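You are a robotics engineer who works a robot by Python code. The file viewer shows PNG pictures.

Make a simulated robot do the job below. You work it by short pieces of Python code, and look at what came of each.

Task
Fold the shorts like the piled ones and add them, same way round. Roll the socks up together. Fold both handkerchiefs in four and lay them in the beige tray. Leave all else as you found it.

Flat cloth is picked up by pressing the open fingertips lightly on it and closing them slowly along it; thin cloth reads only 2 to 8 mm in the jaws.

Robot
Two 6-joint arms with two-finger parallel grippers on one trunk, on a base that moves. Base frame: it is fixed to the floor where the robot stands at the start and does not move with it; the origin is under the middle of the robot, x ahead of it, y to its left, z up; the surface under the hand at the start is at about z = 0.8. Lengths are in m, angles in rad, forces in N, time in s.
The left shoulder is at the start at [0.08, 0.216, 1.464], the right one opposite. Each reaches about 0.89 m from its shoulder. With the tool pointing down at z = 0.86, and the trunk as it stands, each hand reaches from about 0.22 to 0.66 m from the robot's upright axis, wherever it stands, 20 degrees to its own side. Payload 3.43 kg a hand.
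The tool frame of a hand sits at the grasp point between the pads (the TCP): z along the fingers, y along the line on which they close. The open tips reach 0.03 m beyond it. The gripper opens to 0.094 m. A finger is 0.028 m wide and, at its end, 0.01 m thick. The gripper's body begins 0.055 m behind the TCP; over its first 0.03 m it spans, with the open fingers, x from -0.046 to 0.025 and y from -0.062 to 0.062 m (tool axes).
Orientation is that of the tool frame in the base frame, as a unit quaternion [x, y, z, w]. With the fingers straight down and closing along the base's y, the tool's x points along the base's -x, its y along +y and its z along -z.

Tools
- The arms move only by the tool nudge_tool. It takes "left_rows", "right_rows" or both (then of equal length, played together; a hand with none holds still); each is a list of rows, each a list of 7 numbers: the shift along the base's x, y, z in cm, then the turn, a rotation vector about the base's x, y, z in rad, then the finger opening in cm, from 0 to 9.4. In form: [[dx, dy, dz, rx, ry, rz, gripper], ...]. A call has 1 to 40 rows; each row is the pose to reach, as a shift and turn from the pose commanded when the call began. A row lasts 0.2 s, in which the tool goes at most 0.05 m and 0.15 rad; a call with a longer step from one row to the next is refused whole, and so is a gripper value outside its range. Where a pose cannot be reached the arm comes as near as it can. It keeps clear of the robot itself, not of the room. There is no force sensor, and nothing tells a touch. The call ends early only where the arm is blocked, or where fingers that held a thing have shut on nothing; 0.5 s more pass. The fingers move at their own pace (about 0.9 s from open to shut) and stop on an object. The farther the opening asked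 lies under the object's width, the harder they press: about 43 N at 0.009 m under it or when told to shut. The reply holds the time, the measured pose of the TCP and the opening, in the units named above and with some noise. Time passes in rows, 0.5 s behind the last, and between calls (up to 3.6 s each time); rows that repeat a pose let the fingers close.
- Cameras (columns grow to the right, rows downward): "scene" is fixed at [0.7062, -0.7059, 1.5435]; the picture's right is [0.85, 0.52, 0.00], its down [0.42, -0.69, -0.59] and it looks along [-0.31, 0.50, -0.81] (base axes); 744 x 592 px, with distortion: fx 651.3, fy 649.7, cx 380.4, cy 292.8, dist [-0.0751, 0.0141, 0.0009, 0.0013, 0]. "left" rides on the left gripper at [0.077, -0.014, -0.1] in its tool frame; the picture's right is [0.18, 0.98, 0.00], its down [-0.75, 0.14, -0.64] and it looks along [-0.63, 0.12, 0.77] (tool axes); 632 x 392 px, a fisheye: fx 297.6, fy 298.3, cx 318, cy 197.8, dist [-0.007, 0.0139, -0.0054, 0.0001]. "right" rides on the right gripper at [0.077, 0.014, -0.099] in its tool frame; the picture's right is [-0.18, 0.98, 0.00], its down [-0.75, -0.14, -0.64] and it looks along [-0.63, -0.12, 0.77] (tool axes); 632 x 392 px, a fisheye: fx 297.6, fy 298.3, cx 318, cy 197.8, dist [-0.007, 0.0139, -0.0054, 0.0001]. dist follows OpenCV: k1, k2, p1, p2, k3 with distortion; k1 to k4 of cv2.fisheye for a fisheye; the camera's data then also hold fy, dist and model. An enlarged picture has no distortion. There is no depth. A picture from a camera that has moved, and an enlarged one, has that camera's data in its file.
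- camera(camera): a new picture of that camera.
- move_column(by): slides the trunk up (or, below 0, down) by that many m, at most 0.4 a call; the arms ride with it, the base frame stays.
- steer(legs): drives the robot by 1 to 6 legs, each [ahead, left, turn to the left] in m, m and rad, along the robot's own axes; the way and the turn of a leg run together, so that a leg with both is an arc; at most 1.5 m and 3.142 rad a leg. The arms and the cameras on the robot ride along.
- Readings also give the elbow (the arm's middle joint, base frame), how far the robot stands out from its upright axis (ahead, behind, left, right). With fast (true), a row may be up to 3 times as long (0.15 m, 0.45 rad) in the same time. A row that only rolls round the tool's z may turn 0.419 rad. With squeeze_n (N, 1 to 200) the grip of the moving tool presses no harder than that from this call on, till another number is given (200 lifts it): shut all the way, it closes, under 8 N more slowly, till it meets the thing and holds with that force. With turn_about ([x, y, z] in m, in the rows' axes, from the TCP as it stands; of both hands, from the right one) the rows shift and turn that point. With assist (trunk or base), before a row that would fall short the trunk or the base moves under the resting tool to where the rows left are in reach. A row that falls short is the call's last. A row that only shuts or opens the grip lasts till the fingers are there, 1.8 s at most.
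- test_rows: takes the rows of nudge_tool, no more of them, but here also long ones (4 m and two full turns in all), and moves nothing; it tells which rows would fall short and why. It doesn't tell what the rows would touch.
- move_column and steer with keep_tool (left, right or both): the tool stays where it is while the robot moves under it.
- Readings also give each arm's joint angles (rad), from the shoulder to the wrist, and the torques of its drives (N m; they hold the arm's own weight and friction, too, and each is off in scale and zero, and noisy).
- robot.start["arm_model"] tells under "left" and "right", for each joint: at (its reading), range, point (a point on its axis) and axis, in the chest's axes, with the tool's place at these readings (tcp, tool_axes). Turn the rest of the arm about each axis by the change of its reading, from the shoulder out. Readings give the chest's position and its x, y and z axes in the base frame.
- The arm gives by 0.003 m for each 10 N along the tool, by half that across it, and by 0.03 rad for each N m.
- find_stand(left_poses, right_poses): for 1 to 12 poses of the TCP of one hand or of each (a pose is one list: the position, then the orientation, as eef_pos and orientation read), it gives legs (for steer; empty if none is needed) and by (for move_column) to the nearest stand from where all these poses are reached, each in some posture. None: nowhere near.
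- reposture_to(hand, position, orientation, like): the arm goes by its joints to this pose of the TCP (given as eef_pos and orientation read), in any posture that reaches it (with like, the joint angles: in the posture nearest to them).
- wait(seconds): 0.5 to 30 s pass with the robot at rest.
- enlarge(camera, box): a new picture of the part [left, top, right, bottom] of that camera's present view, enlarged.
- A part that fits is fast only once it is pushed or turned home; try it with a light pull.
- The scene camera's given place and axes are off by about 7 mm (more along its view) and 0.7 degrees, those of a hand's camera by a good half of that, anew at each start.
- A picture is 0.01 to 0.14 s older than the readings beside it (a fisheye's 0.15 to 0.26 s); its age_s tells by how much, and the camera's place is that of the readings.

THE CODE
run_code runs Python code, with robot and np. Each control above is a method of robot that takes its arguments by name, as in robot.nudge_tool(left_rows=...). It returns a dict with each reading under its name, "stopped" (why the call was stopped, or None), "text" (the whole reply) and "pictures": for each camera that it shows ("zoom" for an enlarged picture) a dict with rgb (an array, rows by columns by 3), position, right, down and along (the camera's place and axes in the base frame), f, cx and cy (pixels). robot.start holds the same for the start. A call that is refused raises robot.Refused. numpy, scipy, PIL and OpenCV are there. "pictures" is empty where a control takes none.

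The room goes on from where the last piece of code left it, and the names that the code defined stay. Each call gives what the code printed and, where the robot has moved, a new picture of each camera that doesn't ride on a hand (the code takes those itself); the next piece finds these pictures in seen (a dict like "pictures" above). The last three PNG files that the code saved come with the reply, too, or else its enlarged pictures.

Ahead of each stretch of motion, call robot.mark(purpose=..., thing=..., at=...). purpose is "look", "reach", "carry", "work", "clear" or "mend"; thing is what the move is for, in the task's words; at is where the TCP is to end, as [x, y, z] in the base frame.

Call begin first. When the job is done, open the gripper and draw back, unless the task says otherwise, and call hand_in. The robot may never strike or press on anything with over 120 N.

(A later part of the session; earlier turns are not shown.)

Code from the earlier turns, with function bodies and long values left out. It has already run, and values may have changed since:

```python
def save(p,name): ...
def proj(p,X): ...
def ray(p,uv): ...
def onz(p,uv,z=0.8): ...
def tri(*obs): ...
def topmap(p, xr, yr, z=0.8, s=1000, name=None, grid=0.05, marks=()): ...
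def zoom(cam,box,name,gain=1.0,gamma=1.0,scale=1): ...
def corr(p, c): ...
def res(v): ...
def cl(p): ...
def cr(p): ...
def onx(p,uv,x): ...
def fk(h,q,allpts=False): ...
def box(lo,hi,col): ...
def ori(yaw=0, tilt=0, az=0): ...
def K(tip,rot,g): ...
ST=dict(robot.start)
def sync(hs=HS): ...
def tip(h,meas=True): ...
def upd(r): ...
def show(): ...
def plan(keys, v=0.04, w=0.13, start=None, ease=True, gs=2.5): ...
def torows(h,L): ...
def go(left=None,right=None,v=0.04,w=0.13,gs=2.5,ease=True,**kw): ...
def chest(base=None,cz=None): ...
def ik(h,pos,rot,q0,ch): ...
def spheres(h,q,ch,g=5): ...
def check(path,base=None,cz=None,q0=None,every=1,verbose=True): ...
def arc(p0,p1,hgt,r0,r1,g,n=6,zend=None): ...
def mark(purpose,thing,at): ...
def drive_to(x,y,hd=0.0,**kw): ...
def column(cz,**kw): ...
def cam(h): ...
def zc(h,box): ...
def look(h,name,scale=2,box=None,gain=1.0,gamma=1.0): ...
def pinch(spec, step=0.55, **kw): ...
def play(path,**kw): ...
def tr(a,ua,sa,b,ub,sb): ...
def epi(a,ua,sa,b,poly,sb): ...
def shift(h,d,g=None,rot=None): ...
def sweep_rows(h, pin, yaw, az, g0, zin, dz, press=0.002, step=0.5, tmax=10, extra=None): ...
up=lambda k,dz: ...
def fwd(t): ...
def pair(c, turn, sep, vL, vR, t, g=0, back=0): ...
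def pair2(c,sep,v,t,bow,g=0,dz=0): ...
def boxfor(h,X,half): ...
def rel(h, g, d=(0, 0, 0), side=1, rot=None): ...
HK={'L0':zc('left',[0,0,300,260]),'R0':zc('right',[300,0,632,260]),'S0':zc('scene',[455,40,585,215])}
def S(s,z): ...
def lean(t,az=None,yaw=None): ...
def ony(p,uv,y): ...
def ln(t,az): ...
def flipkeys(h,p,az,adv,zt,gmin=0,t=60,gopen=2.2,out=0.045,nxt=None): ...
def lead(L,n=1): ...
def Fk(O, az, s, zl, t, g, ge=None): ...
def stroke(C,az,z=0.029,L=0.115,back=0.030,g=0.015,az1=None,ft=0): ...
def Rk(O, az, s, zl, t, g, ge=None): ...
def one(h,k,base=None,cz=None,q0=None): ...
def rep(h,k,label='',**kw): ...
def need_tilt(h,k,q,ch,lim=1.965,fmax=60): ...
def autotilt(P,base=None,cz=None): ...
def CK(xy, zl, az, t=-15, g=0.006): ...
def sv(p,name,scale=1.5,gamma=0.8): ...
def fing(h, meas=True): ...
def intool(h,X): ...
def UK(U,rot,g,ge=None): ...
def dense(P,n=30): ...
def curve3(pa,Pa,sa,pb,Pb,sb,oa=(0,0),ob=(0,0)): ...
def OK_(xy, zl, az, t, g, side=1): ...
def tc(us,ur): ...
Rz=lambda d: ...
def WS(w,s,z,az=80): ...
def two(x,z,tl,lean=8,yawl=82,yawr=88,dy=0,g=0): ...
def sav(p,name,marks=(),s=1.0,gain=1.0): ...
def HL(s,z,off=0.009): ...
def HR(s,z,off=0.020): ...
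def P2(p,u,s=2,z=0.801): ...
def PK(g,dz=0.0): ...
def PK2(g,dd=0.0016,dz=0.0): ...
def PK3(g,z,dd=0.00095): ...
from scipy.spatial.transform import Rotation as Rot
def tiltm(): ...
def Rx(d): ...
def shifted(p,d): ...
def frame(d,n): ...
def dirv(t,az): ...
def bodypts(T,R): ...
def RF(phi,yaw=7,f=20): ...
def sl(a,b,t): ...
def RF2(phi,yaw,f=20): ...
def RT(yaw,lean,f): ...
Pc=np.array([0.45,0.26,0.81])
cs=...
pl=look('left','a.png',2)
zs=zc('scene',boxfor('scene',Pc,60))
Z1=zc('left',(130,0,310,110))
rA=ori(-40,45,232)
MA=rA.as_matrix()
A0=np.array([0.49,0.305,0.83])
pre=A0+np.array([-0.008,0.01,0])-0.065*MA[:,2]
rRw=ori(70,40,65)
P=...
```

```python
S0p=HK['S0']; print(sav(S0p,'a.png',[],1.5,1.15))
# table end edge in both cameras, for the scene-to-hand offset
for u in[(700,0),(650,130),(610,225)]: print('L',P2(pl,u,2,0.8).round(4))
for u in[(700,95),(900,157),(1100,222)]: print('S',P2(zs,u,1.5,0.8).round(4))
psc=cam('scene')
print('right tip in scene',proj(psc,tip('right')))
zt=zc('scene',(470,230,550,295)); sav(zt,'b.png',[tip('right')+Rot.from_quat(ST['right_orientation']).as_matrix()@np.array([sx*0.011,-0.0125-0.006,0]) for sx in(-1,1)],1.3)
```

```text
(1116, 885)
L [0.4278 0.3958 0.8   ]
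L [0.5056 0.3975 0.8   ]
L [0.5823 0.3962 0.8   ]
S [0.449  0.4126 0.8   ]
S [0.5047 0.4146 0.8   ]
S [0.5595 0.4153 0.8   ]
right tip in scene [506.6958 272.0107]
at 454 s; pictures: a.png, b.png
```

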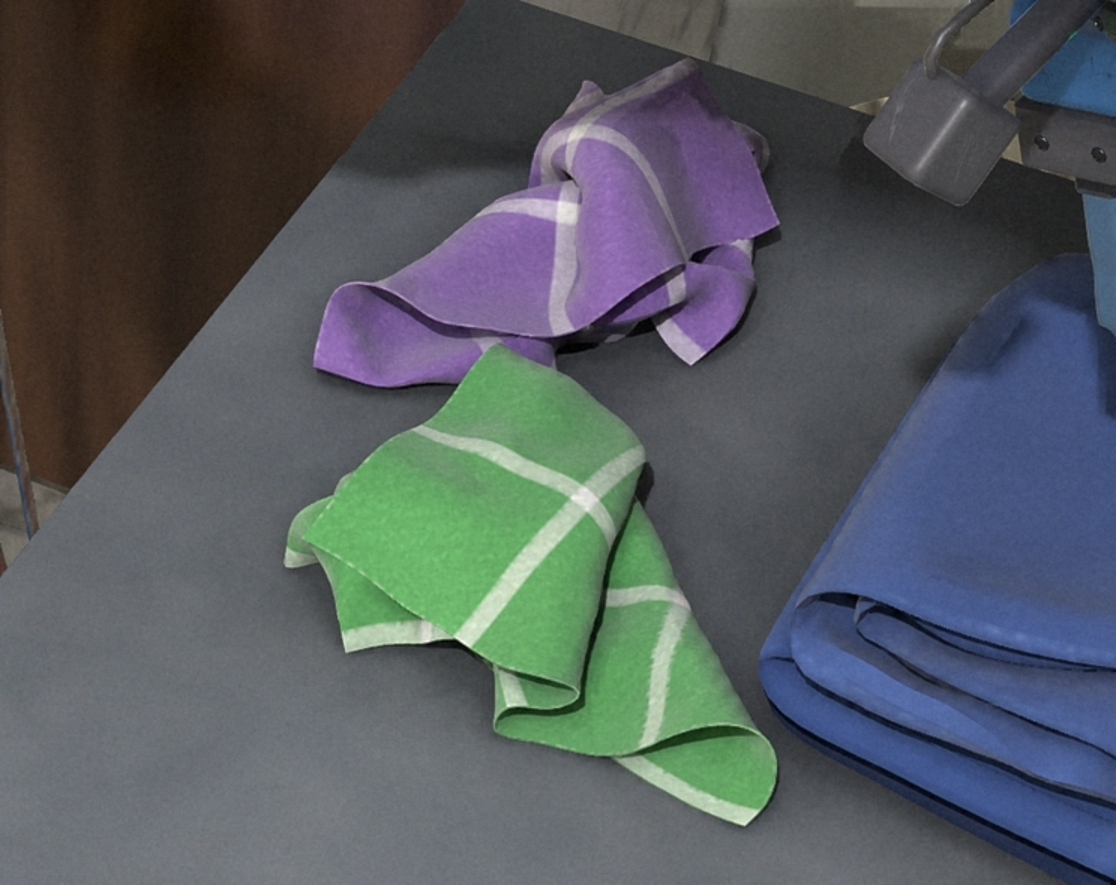

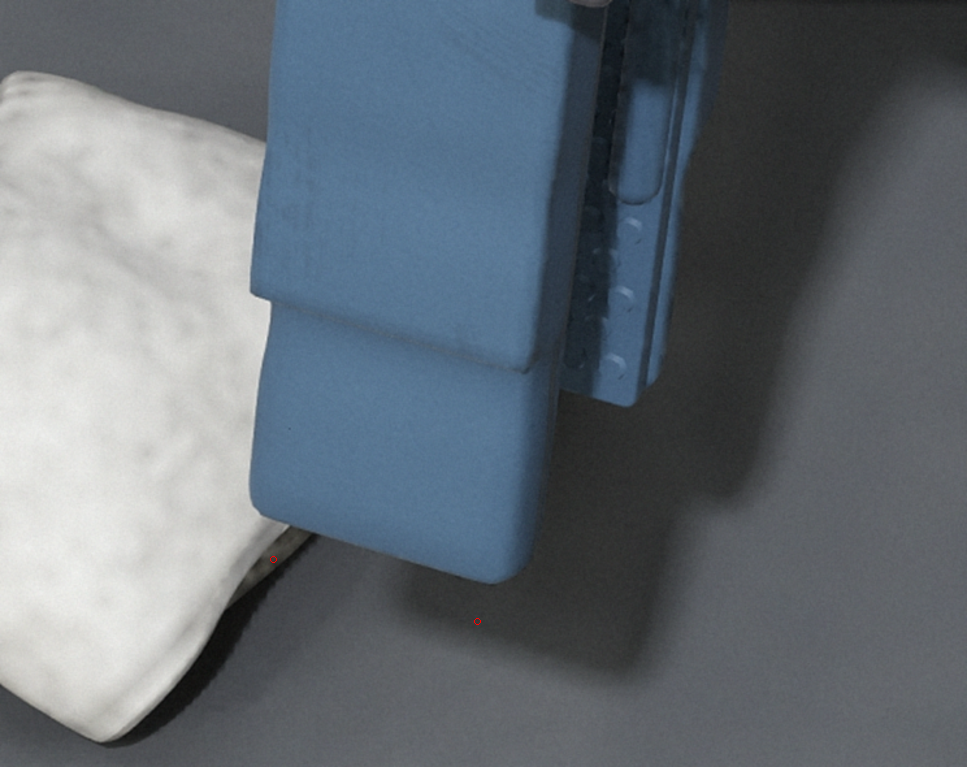

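```python
S0_=shifted(S0p,(0.0,-0.016,0))
for nm,a,b in [('A',(602,494),(779,224)),('stripe end AB',(624,370),(693,62)),('cross',(215,85),(583,133)),('stripe end AD',(272,318),(686,258))]:
    X,e=tr(Z1,a,1.6,S0_,b,1.5); print(nm,X.round(4),round(e,4))
print(tr(Z1,(272,318),1.6,HK['L0'],(265,635),1.6))
```

```text
A [0.495  0.2905 0.8196] 0.0017
stripe end AB [0.4446 0.312  0.8557] 0.0019
cross [0.4289 0.2517 0.8565] 0.003
stripe end AD [0.4781 0.2345 0.8341] 0.0012
(array([0.4829, 0.2315, 0.8289]), np.float64(0.0006))
at 454 s; pictures: none, as the robot has not moved
```

```python
mark('reach','purple handkerchief',[0.39,0.15,0.82])
rRw=ori(60,30,70)
P=plan(dict(right=[K([0.51,-0.13,0.93],ori(30,16,35),2.4),K([0.39,0.045,0.895],rRw,2.4)]),v=0.04,w=0.13)
check(P,every=2); play(P); show()
Dg=np.array([0.40,0.17,0.815])
R1=zc('right',boxfor('right',Dg+[0.03,0.03,0],100)); sav(R1,'a.png',[],1.7,1.3)
S1=zc('scene',boxfor('scene',Pc,60)); sav(S1,'b.png',[],1.5,1.15)
```

```text
0 | r [ 0.10  0.30  1.69 -0.18 -1.77 -0.24] e0.000 wall0.196 sill0.32 tab0.190 | gap 0.350
 2 | r [ 0.12  0.19  1.87  0.00 -1.83 -0.43] e0.000 wall0.237 sill0.36 tab0.201 | gap 0.338
 4 | r [ 0.13  0.09  1.99  0.18 -1.87 -0.57] e0.000 wall0.276 sill0.40 tab0.204 | gap 0.325
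 6 | r [ 0.08 -0.04  2.11  0.30 -1.84 -0.67] e0.000 wall0.312 sill0.45 tab0.194 | gap 0.312
 8 | r [-0.05 -0.17  2.17  0.39 -1.74 -0.74] e0.000 wall0.350 sill0.52 tab0.175 | gap 0.310
10 | r [-0.21 -0.26  2.16  0.44 -1.61 -0.77] e0.000 wall0.381 sill0.57 tab0.152 | gap 0.296
left tip [0.4419 0.41   0.9597] err mm [ 0.1 -0.8  0.2] rot 0.000 open 0.0285 q [0.471, -0.141, 0.0, 2.313, 0.286, -1.841, -0.183] tau [-0.76, 5.45, 0.76, 7.86, 0.31, 0.46, 0.13]
right tip [0.3892 0.0441 0.8953] err mm [-0.8 -0.9  0.3] rot 0.004 open 0.0249 q [-0.201, -0.271, 0.0, 2.171, 0.447, -1.609, -0.777] tau [0.36, 3.11, -0.24, 4.66, 0.6, 0.45, -0.18]
t 457.0 base [0.0248, 0.1013, -0.016] chest [0.0255, 0.1043, 1.3901]
at 457 s; pictures: scene, a.png, b.png
```

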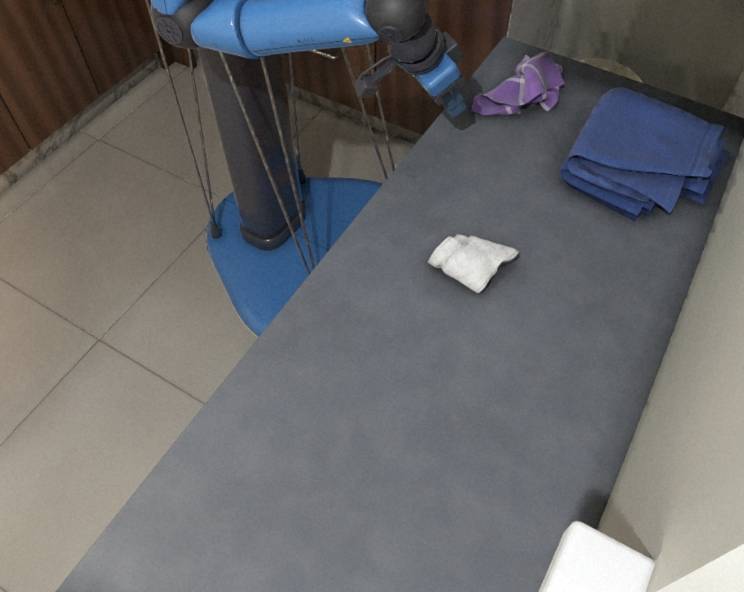

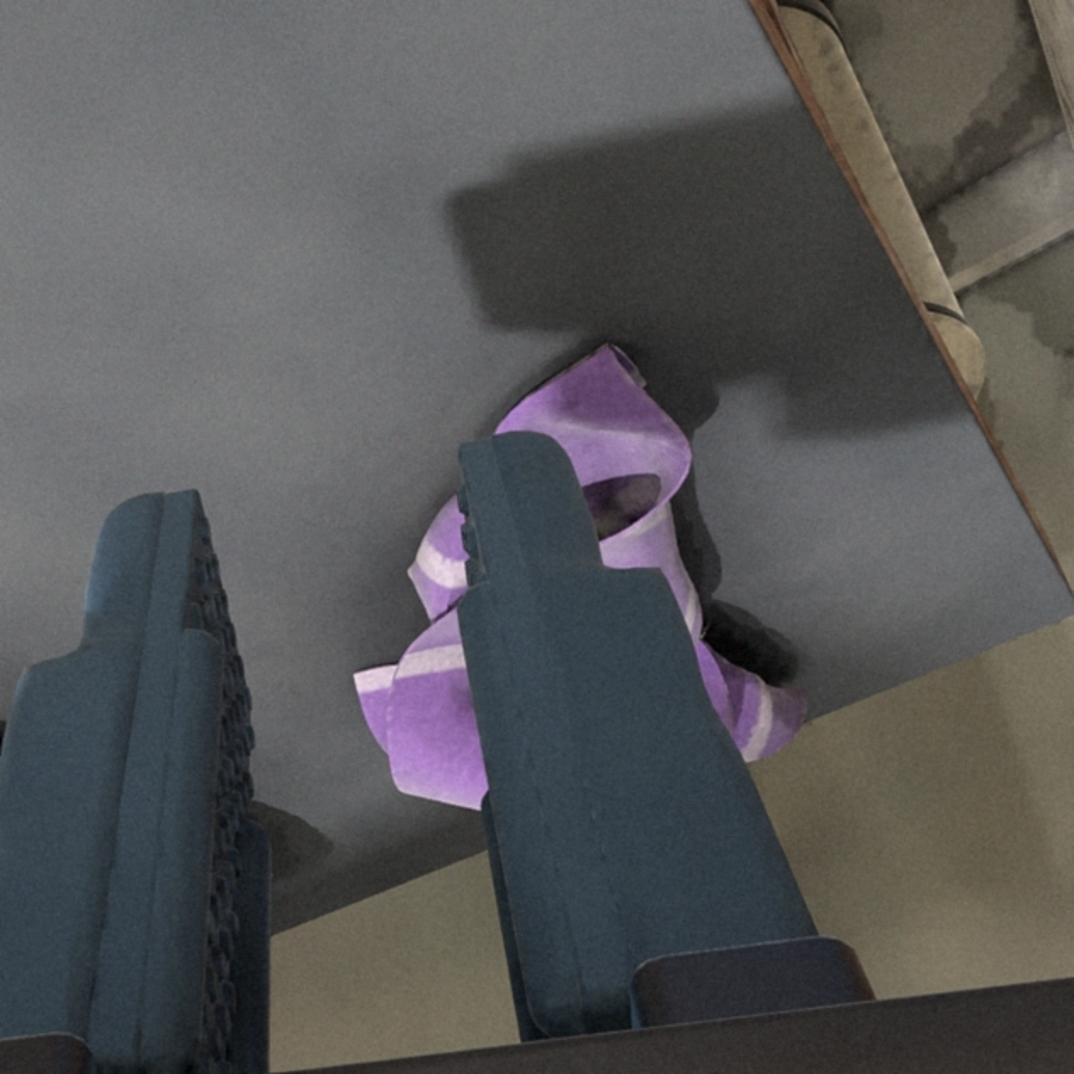

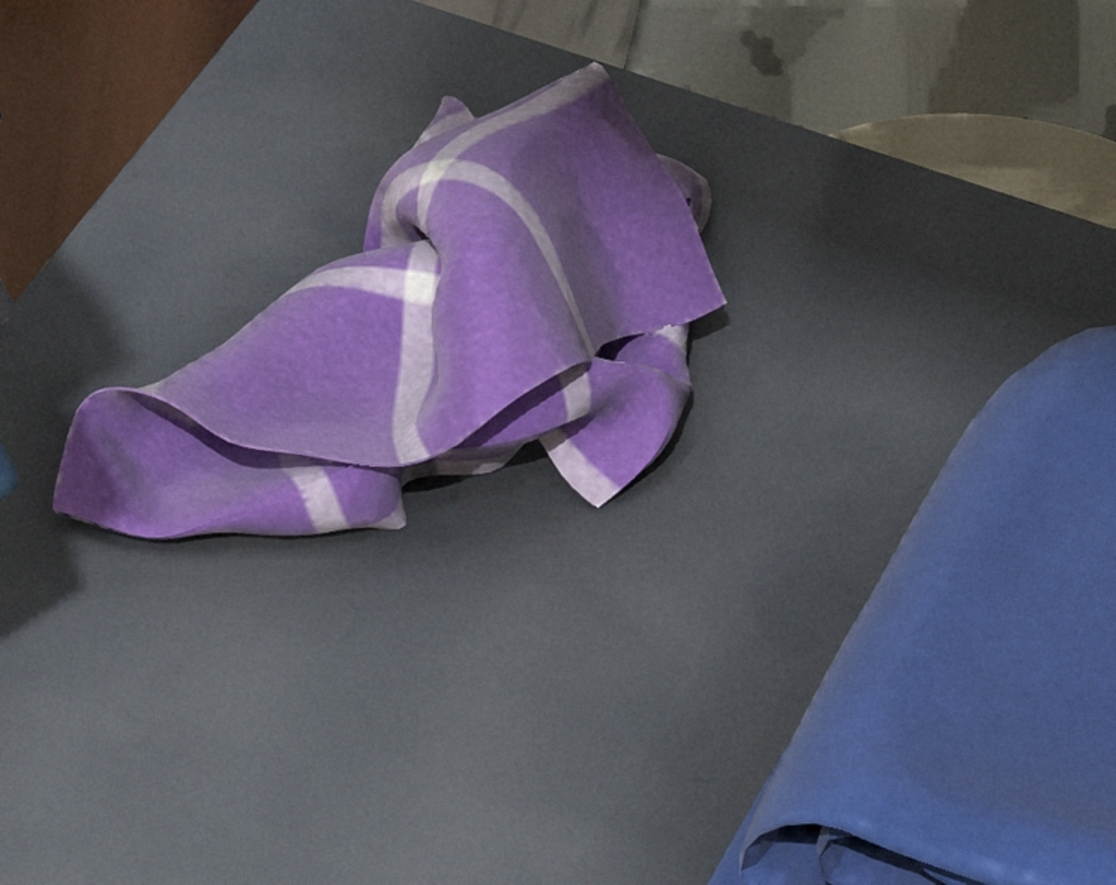

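```python
S1_=shifted(S1,(0.0,-0.016,0))
A0,_=tr(Z1,(602,494),1.6,S1_,(727,303),1.5); E1_,_=tr(Z1,(624,370),1.6,S1_,(602,67),1.5); print(A0,E1_)
eAB=(E1_-A0)/np.linalg.norm(E1_-A0); eAD=np.array([-0.28,-0.93,0.24]); nA=np.cross(eAB,eAD); nA/=np.linalg.norm(nA); print(eAB,nA)
rA=frame(dirv(65,259),nA); MA=rA.as_matrix(); print(MA.round(2))
def bodypts2(T,R):
    M=R.as_matrix(); pts=[(x,y,z) for x in(-0.025,0.025) for y in(-0.062,0.062) for z in(-0.085,-0.115,-0.15)]+[(-0.052,y,z) for y in(-0.028,0.028) for z in(-0.095,-0.16)]
    return T+np.array(pts)@M.T
Gs=A0+0.017*eAB+0.017*eAD
TA=Gs+0.004*MA[:,1]; print('tip',TA,'body',bodypts2(TA,rA)[:,2].min())
pre=TA-0.045*MA[:,2]+[0,0,-0.006]
r0=Rot.from_quat(ST['left_orientation'])
P=plan(dict(left=[K([0.47,0.40,0.90],ori(15,38,300),2.4),K([0.482,0.36,0.86],sl(ori(15,38,300),rA,0.7),2.2),K(pre,rA,2.0)]),v=0.03,w=0.13)
check(P,every=1); print(pre,bodypts2(pre,rA)[:,2].min())
```

```text
[0.4952 0.2906 0.8197] [0.4444 0.3122 0.8562]
[-0.7676  0.3264  0.5515] [0.5916 0.0298 0.8057]
[[-0.8  -0.58 -0.17]
 [-0.13  0.44 -0.89]
 [ 0.59 -0.69 -0.42]]
tip [0.4751 0.2821 0.8304] body 0.8089289477181836
 0 | l [ 0.51 -0.11  2.25  0.35 -1.85 -0.19] e0.000 wall0.358 sill0.96 tab0.210 | gap 0.298
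 1 | l [ 0.56 -0.08  2.14  0.46 -1.85 -0.18] e0.000 wall0.349 sill0.96 tab0.187 | gap 0.296
 2 | l [ 0.60 -0.04  2.02  0.56 -1.86 -0.17] e0.000 wall0.341 sill0.96 tab0.165 | gap 0.297
 3 | l [ 0.63 -0.00  1.91  0.65 -1.86 -0.16] e0.000 wall0.333 sill0.96 tab0.144 | gap 0.298
 4 | l [ 0.64  0.05  1.79  0.70 -1.89 -0.13] e0.000 wall0.323 sill0.96 tab0.127 | gap 0.300
 5 | l [ 0.62  0.10  1.68  0.73 -1.93 -0.08] e0.000 wall0.311 sill0.96 tab0.114 | gap 0.302
 6 | l [ 0.61  0.16  1.56  0.76 -1.97 -0.03] e0.000 wall0.299 sill0.95 tab0.101 | gap 0.305
 7 | l [ 0.59  0.21  1.43  0.78 -2.00  0.01] e0.000 wall0.289 sill0.94 tab0.088 | gap 0.308
 8 | l [ 0.57  0.26  1.29  0.81 -2.01  0.05] e0.001 wall0.281 sill0.93 tab0.073 | gap 0.310
 9 | l [ 0.55  0.31  1.14  0.84 -2.01  0.08] e0.003 wall0.269 sill0.92 tab0.057 | gap 0.306
10 | l [ 0.51  0.37  0.98  0.88 -2.01  0.10] e0.001 wall0.255 sill0.91 tab0.042 | gap 0.292
11 | l [ 0.49  0.40  0.87  0.90 -2.00  0.11] e0.000 wall0.249 sill0.90 tab0.034 | gap 0.284
[0.4829 0.3221 0.8434] 0.821946769496515
at 457 s; pictures: none, as the robot has not moved
```

```python
rA=frame(dirv(65,264),nA); MA=rA.as_matrix()
TA=Gs+0.004*MA[:,1]; pre=TA-0.045*MA[:,2]+[0,0,-0.004]
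mark('reach','purple handkerchief, top corner',TA)
P=plan(dict(left=[K([0.465,0.40,0.90],ori(15,38,305),2.4),K([0.478,0.362,0.862],sl(ori(15,38,305),rA,0.62),2.2),K(pre,rA,2.0)]),v=0.03,w=0.13)
check(P,every=3); play(P); show()
L2=zc('left',boxfor('left',Gs,100)); sav(L2,'a.png',[A0,E1_,Gs],1.7,1.3)
S2=zc('scene',boxfor('scene',Pc+[0.03,0.05,0.02],50)); sav(S2,'b.png',[tip('left')+[0,0.016,0]],1.4,1.15)
```

```text
0 | l [ 0.52 -0.12  2.25  0.36 -1.84 -0.19] e0.000 wall0.359 sill0.96 tab0.209 | gap 0.298
 3 | l [ 0.65 -0.03  1.92  0.67 -1.82 -0.18] e0.000 wall0.340 sill0.96 tab0.138 | gap 0.298
 6 | l [ 0.61  0.12  1.59  0.77 -1.93 -0.01] e0.000 wall0.307 sill0.95 tab0.097 | gap 0.303
 9 | l [ 0.56  0.26  1.22  0.88 -1.98  0.13] e0.000 wall0.284 sill0.92 tab0.057 | gap 0.300
11 | l [ 0.52  0.33  0.99  0.94 -1.98  0.18] e0.000 wall0.271 sill0.90 tab0.036 | gap 0.283
left tip [0.479  0.3217 0.8458] err mm [-0.2 -0.8  0.4] rot 0.002 open 0.0195 q [0.517, 0.318, 0.0, 1.009, 0.949, -1.983, 0.188] tau [-1.22, 13.47, 1.18, 7.39, 0.96, -0.58, 0.17]
right tip [0.3897 0.0444 0.8947] err mm [-0.3 -0.6 -0.3] rot 0.005 open 0.0249 q [-0.201, -0.269, 0.0, 2.168, 0.449, -1.609, -0.777] tau [0.15, 2.93, -0.2, 4.7, 0.56, 0.56, -0.16]
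t 459.8 base [0.0248, 0.1013, -0.016] chest [0.0254, 0.1045, 1.3901]
at 460 s; pictures: scene, a.png, b.png
```

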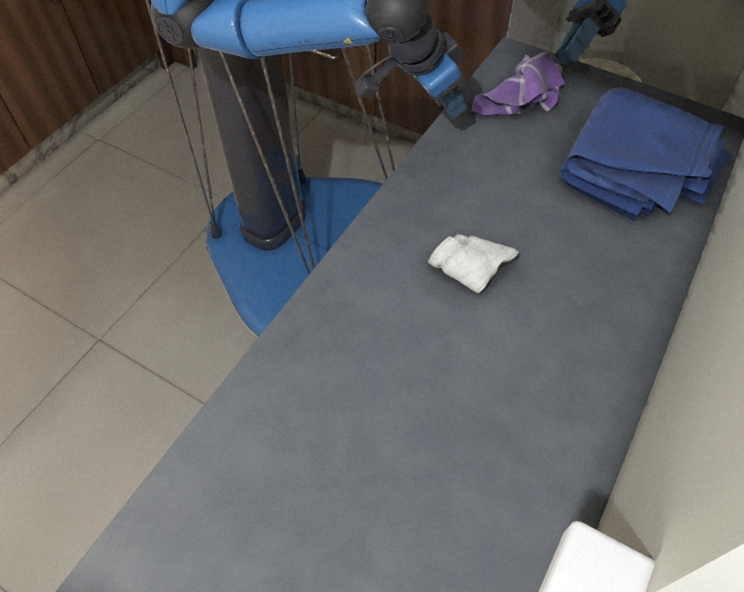

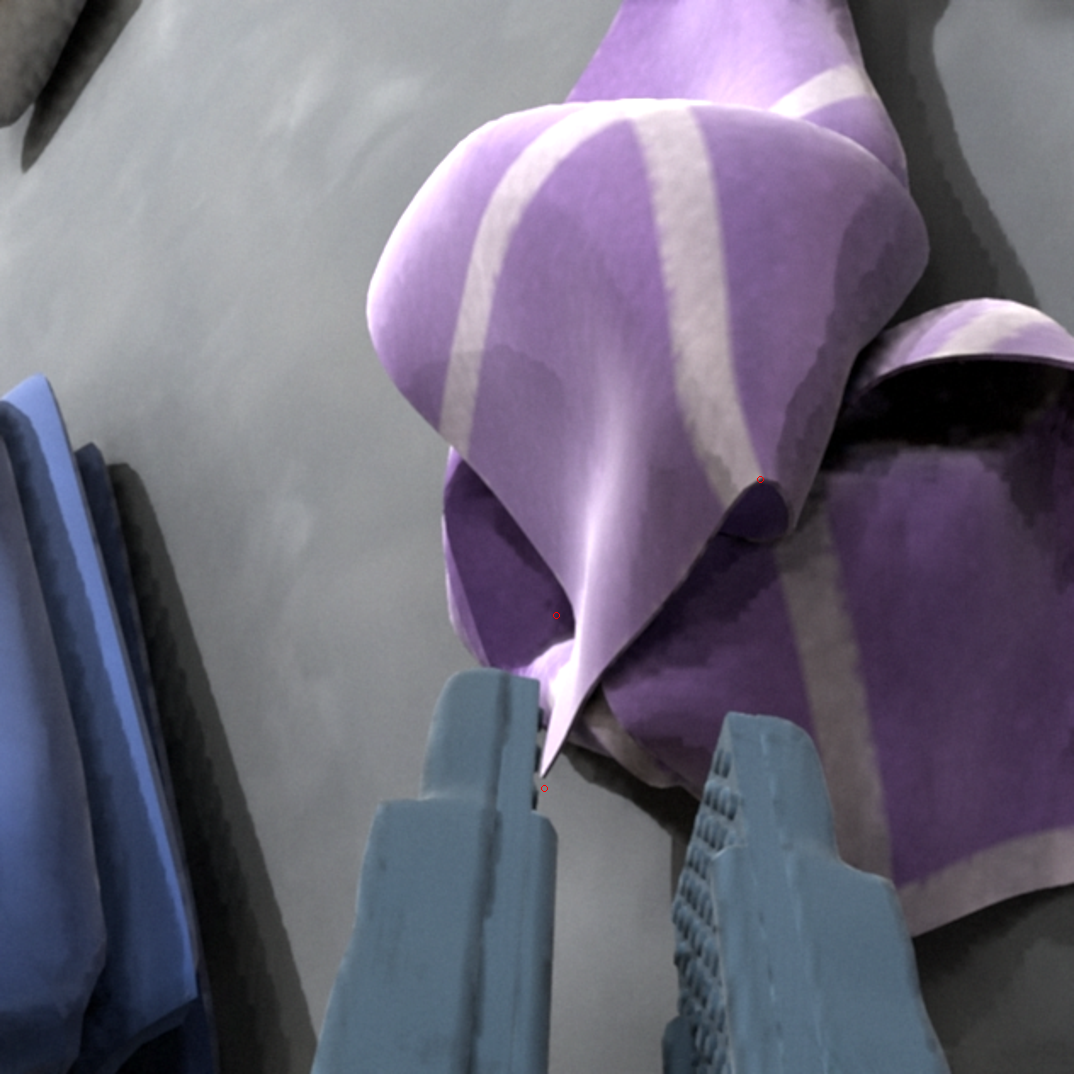

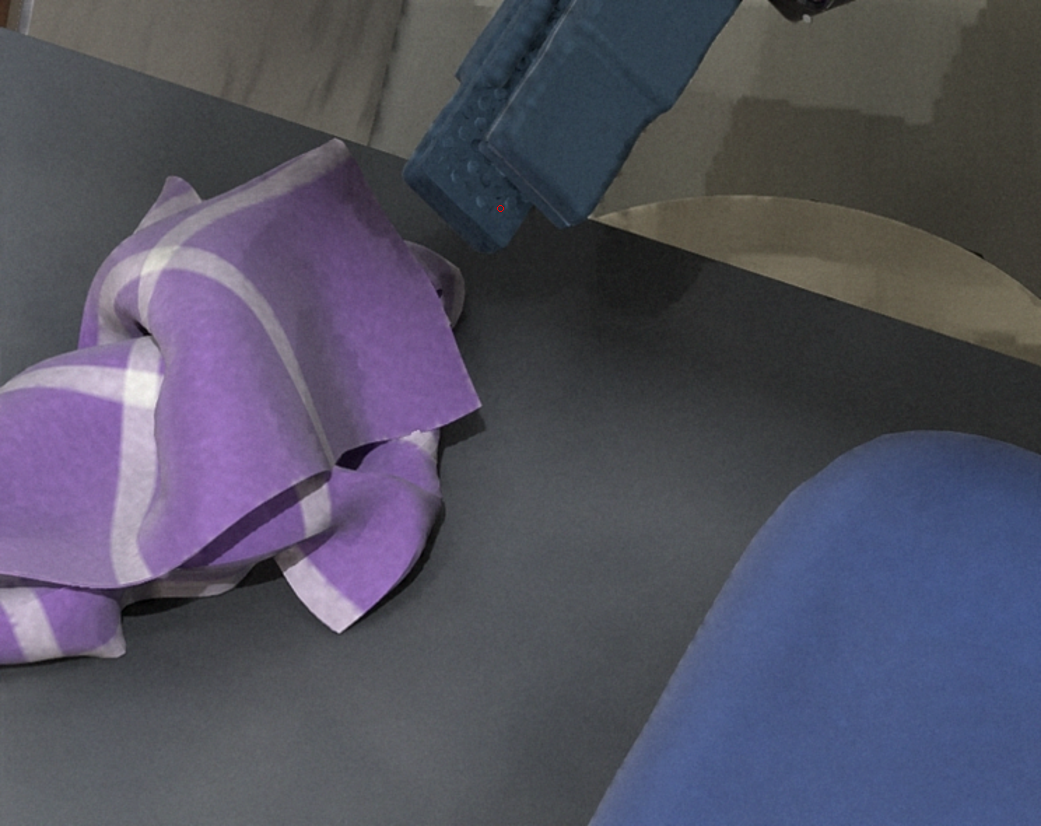

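```python
T0=tip('left'); S2_=shifted(S2,(0.0,-0.0165,0))
def tt(X): return ((np.array(X)[...,:3]-T0)@MA*1000).round(1)
X,e=tr(L2,(541,777),1.7,Z1,(602,494),1.6); print('A LL',X.round(4),e,tt(X))
X,e=tr(L2,(541,777),1.7,S2_,(481,406),1.4); print('A LS',X.round(4),e,tt(X))
C=curve3(L2,[(541,777),(570,728),(600,682),(640,632),(690,572)],1.7,S2_,[(481,406),(455,335),(425,268),(385,212),(342,140)],1.4); print(np.round(C,4)); print(tt(C))
C=curve3(L2,[(548,725),(572,665),(574,620),(540,555),(470,465)],1.7,S2_,[(481,406),(440,425),(385,440),(350,452),(328,470)],1.4); print('AD',np.round(C,4)); print(tt(C))
C=curve3(L2,[(600,690),(615,720),(650,755),(700,795)],1.7,Z1,[(612,468),(640,473),(700,455),(760,455),(850,472)],1.6); print('lobe',np.round(C,4)); print(tt(C))
C=curve3(L2,[(560,645),(545,660),(535,690)],1.7,S2_,[(390,445),(415,435),(440,432)],1.4); print('cone',np.round(C,4)); print(tt(C))
```

```text
A LL [0.4929 0.2934 0.8249] 0.0 [-17.8  -5.   33. ]
A LS [0.4944 0.2884 0.8198] 0.0006 [-21.   -4.3  39.5]
[[0.4944 0.2884 0.8198 0.0006 0.    ]
 [0.4844 0.2935 0.8285 0.0001 0.2066]
 [0.4757 0.2979 0.8356 0.0001 0.3884]
 [0.4665 0.3021 0.8416 0.0001 0.5702]
 [0.4568 0.3055 0.8468 0.     0.7521]]
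[[-21.   -4.3  39.5]
 [ -9.   -2.2  32.2]
 [  1.2  -0.1  26.1]
 [ 11.1   2.9  20.6]
 [ 21.1   6.6  16.3]]
AD [[0.4905 0.2813 0.8196 0.     0.157 ]
 [0.4834 0.2734 0.8179 0.0001 0.3802]
 [0.4796 0.2672 0.8186 0.0001 0.4959]
 [0.4783 0.2566 0.8232 0.     0.6281]
 [0.4787 0.2407 0.8319 0.     0.7521]]
[[-16.7  -4.5  46.4]
 [-10.6  -2.1  54.9]
 [ -6.   -2.7  60.5]
 [ -0.2  -9.2  68.3]
 [  7.6 -21.6  78.9]]
lobe [[0.4745 0.3042 0.8408 0.     0.0496]
 [0.4754 0.307  0.8381 0.     0.2314]
 [0.4751 0.3105 0.833  0.     0.3554]
 [0.4733 0.3163 0.8279 0.0001 0.5207]]
[[ 3.9 -0.6 18.3]
 [ 1.1  1.9 16.8]
 [-2.3  6.9 15.9]
 [-5.  13.8 13. ]]
cone [[0.4834 0.2695 0.8188 0.     0.2951]
 [0.4862 0.2711 0.8201 0.     0.6066]
 [0.4896 0.2743 0.82   0.0001 0.9836]]
[[ -9.3  -4.2  58. ]
 [-11.   -6.2  55.8]
 [-14.4  -7.   52.6]]
at 460 s; pictures: none, as the robot has not moved
```

```python
TA=T0+MA@np.array([-0.0025,-0.002,0.0455])
print(TA,bodypts2(TA,rA)[:,2].min())
go(left=[K(T0+MA@np.array([-0.002,-0.0005,0.018]),rA,1.5),K(TA,rA,1.5)],v=0.014)
L3=zc('left',boxfor('left',TA,75)); sav(L3,'a.png',[],1.6,1.3)
S3=zc('scene',boxfor('scene',Pc+[0.03,0.05,0.02],50)); sav(S3,'b.png',[],1.2,1.15)
```

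```text
[0.4779 0.2804 0.8265] 0.8049200902168
at 461 s; pictures: scene, a.png, b.png
```

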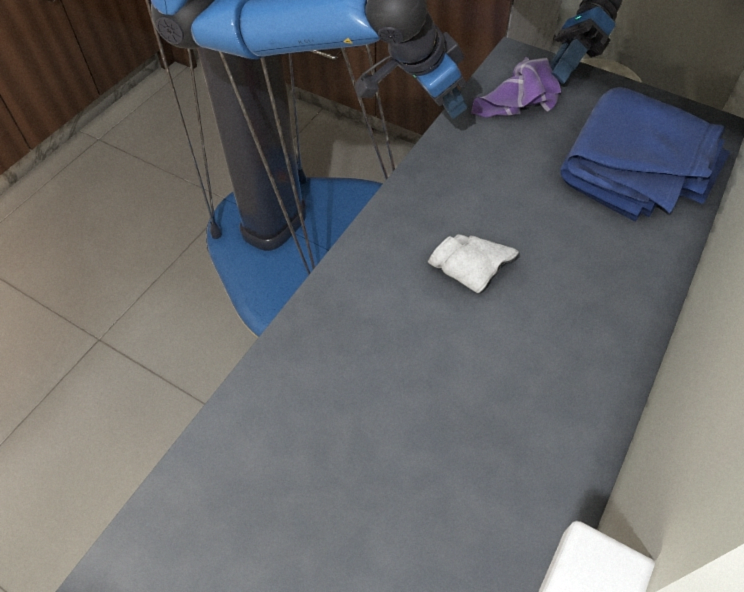

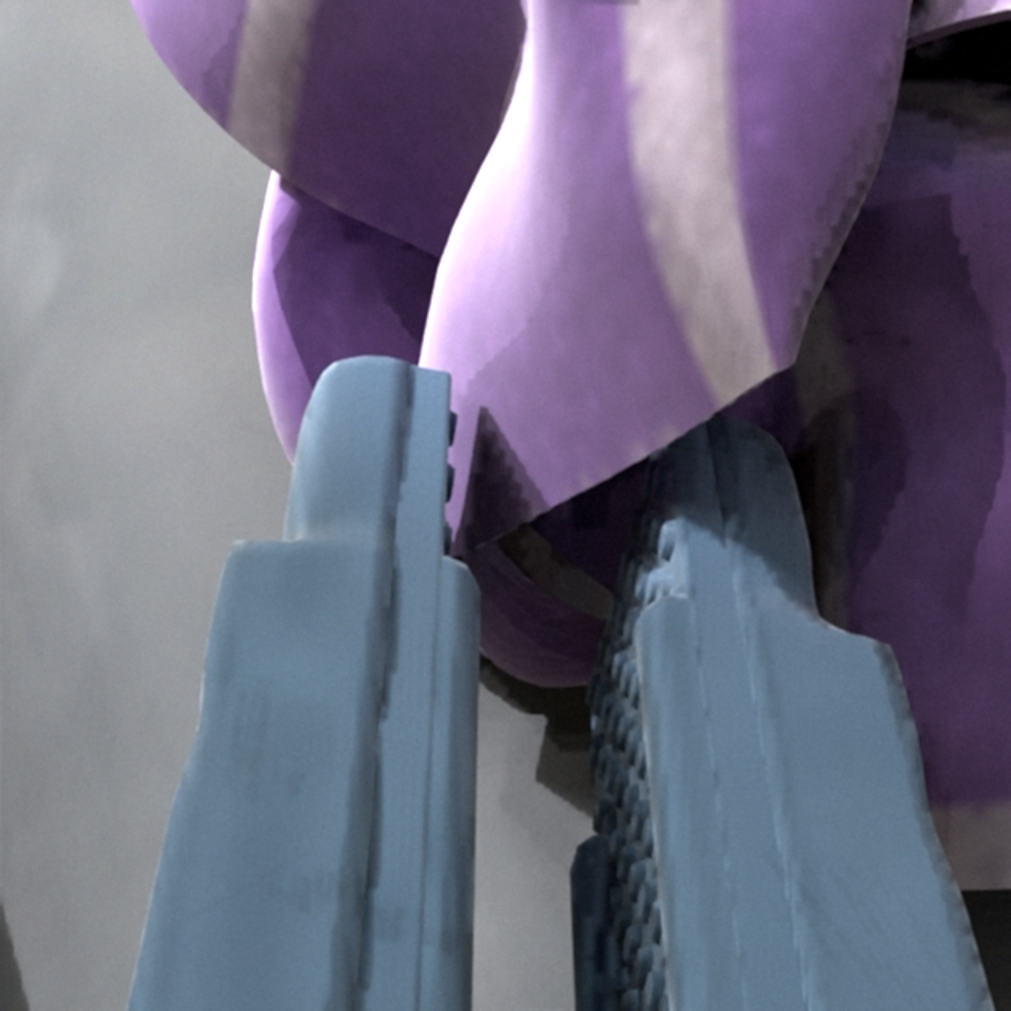

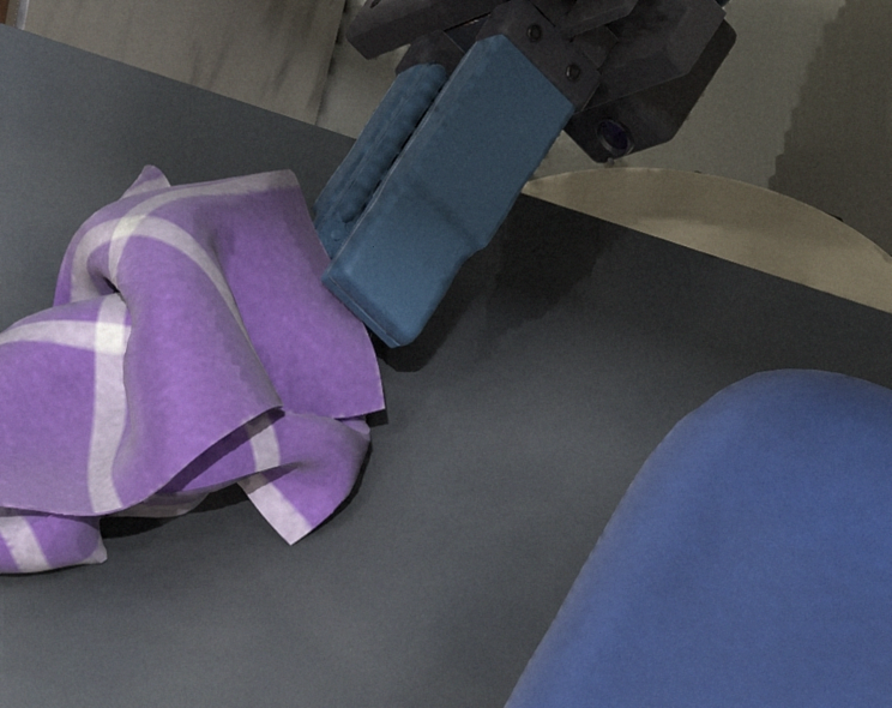

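```python
T0=tip('left'); S3_=shifted(S3,(0.0,-0.0165,0))
X,e=tr(L3,(795,365),1.6,S3_,(292,170),1.2); print('stripe end',X.round(4),e,tt(X))
C=curve3(L3,[(455,555),(540,513),(620,470),(700,424),(780,372)],1.6,S3_,[(385,410),(372,335),(345,290),(325,250),(305,200),(292,170)],1.2); print(np.round(C,4)); print(tt(C))
for z in (0.805,0.81,0.815,0.82): X=P2(S3_,(385,410),1.2,z); print(z,X.round(4),tt(X),np.round(np.array(proj(L3,X))*1.6))
print('finger corners in L3',[np.round(np.array(proj(L3,T0+MA@np.array([x,y,0])))*1.6) for x in(0.012,-0.012) for y in(-0.0075,0.0075)])
print('in S3',[np.round(np.array(proj(S3_,T0+MA@np.array([x,y,0])))*1.2) for x in(0.012,-0.012) for y in(-0.0075,0.0075)])
```

```text
stripe end [0.4482 0.303  0.8478] 0.0008 [ 31.3  12.2 -27.5]
[[0.4818 0.2797 0.8283 0.     0.2517]
 [0.4724 0.2856 0.8323 0.     0.4172]
 [0.4643 0.2911 0.8366 0.     0.5894]
 [0.4568 0.2967 0.8414 0.0001 0.7351]
 [0.4502 0.3012 0.8457 0.     0.9007]]
[[ -2.1  -3.8  -1.5]
 [  6.5   1.4  -7.6]
 [ 14.3   5.5 -13.6]
 [ 22.    8.9 -20. ]
 [ 28.8  11.7 -25.2]]
0.805 [0.4931 0.2803 0.805 ] [-24.7   5.6   6.8] [518. 731.]
0.81 [0.4945 0.2735 0.81  ] [-21.7  -1.3  10.6] [450. 669.]
0.815 [0.496  0.2667 0.815 ] [-18.6  -8.3  14.5] [382. 607.]
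0.82 [0.4974 0.26   0.82  ] [-15.5 -15.3  18.3] [314. 545.]
finger corners in L3 [array([439., 380.]), array([631., 413.]), array([393., 638.]), array([567., 665.])]
in S3 [array([333., 289.]), array([300., 300.]), array([395., 349.]), array([362., 359.])]
at 461 s; pictures: none, as the robot has not moved
```

```python
mark('mend','purple handkerchief, top corner',T0+[0.004,-0.014,-0.001])
rA2=frame(dirv(62,264),nA); MA2=rA2.as_matrix()
TA2=T0+np.array([0.003,-0.015,-0.003])
print(bodypts2(TA2,rA2)[:,2].min(), tt(TA2))
go(left=[K(TA2,rA2,2.1)],v=0.012,gs=0.6)
L3=zc('left',boxfor('left',TA2,75)); sav(L3,'a.png',[],1.6,1.3)
S3=zc('scene',boxfor('scene',Pc+[0.03,0.05,0.02],50)); sav(S3,'b.png',[],1.2,1.15)
```

```text
0.8074316641705883 [-1.2 -5.6 14.5]
at 462 s; pictures: scene, a.png, b.png
```

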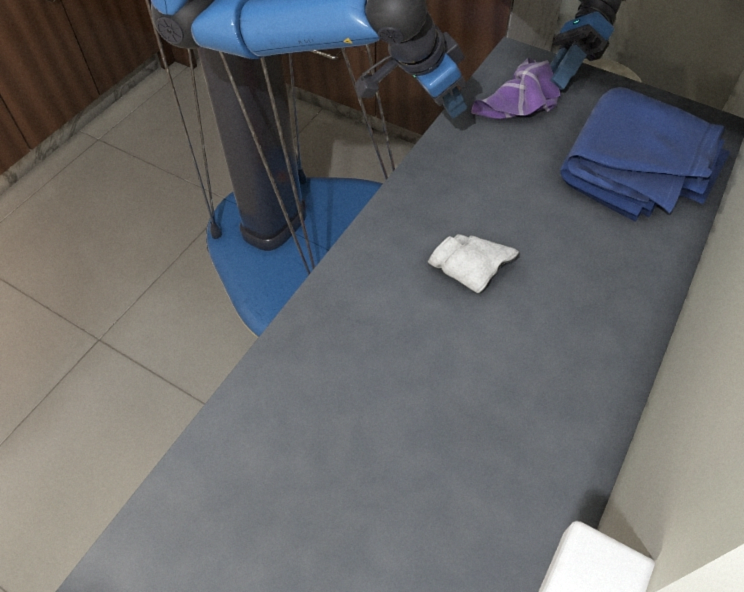

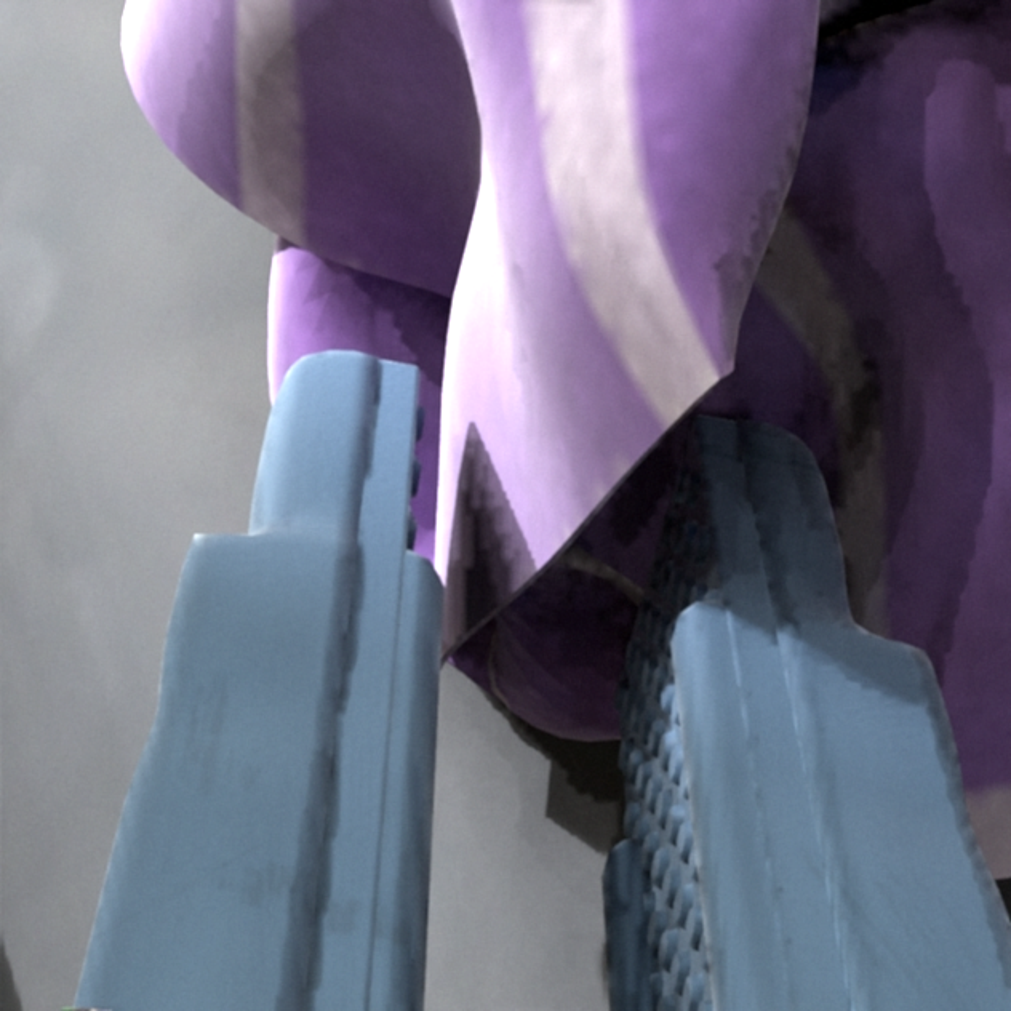

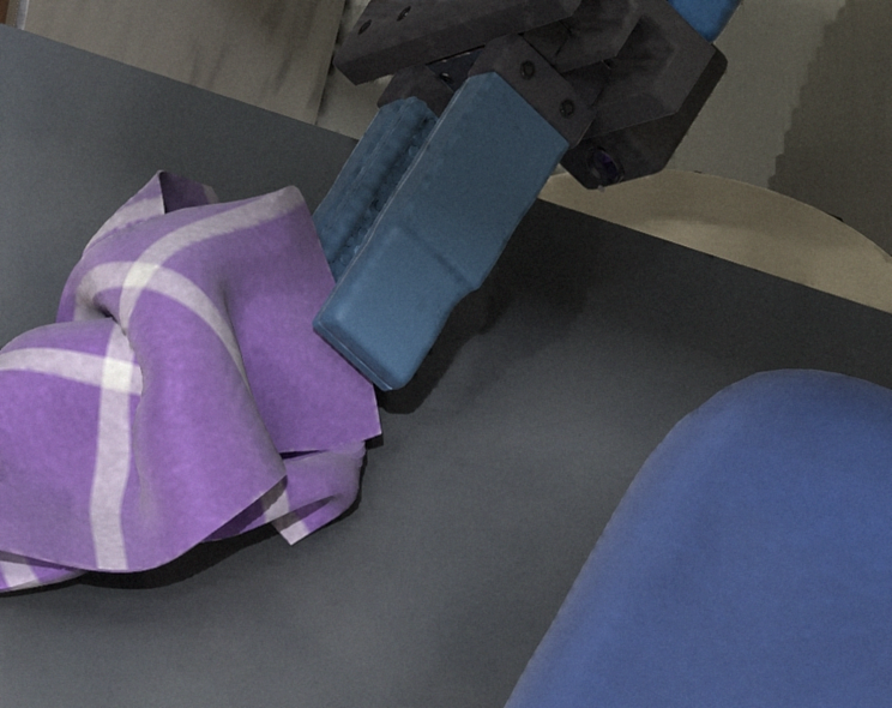

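```python
TA3=TA2+np.array([0.001,-0.011,-0.002])
go(left=[K(TA3,rA2,2.1)],v=0.008)
L3=zc('left',boxfor('left',TA3,75)); sav(L3,'a.png',[],1.3,1.3)
go(left=[K(TA3-0.001*MA2[:,1],rA2,1.0),K(TA3-0.002*MA2[:,1],rA2,0),K(TA3-0.002*MA2[:,1]+[0,0,0.001],rA2,0)],v=0.008,gs=0.9)
show()
L3=zc('left',boxfor('left',TA3,75)); sav(L3,'c.png',[],1.3,1.3)
S3=zc('scene',boxfor('scene',Pc+[0.03,0.05,0.02],50)); sav(S3,'b.png',[],1.2,1.15)
```

```text
left tip [0.4828 0.2519 0.824 ] err mm [-0.1 -0.7  0.4] rot 0.006 open 0.0016 q [0.356, 0.239, 0.0, 1.087, 0.97, -1.833, 0.283] tau [-0.81, 12.09, 1.2, 6.87, 1.06, -0.47, 0.06]
right tip [0.3896 0.0443 0.8947] err mm [-0.4 -0.7 -0.3] rot 0.005 open 0.0249 q [-0.201, -0.269, 0.0, 2.168, 0.449, -1.609, -0.777] tau [0.15, 2.66, -0.18, 5.01, 0.52, 0.57, -0.16]
t 469.4 base [0.0248, 0.1013, -0.016] chest [0.0253, 0.1044, 1.39]
at 469 s; pictures: scene, a.png, c.png, b.png
```

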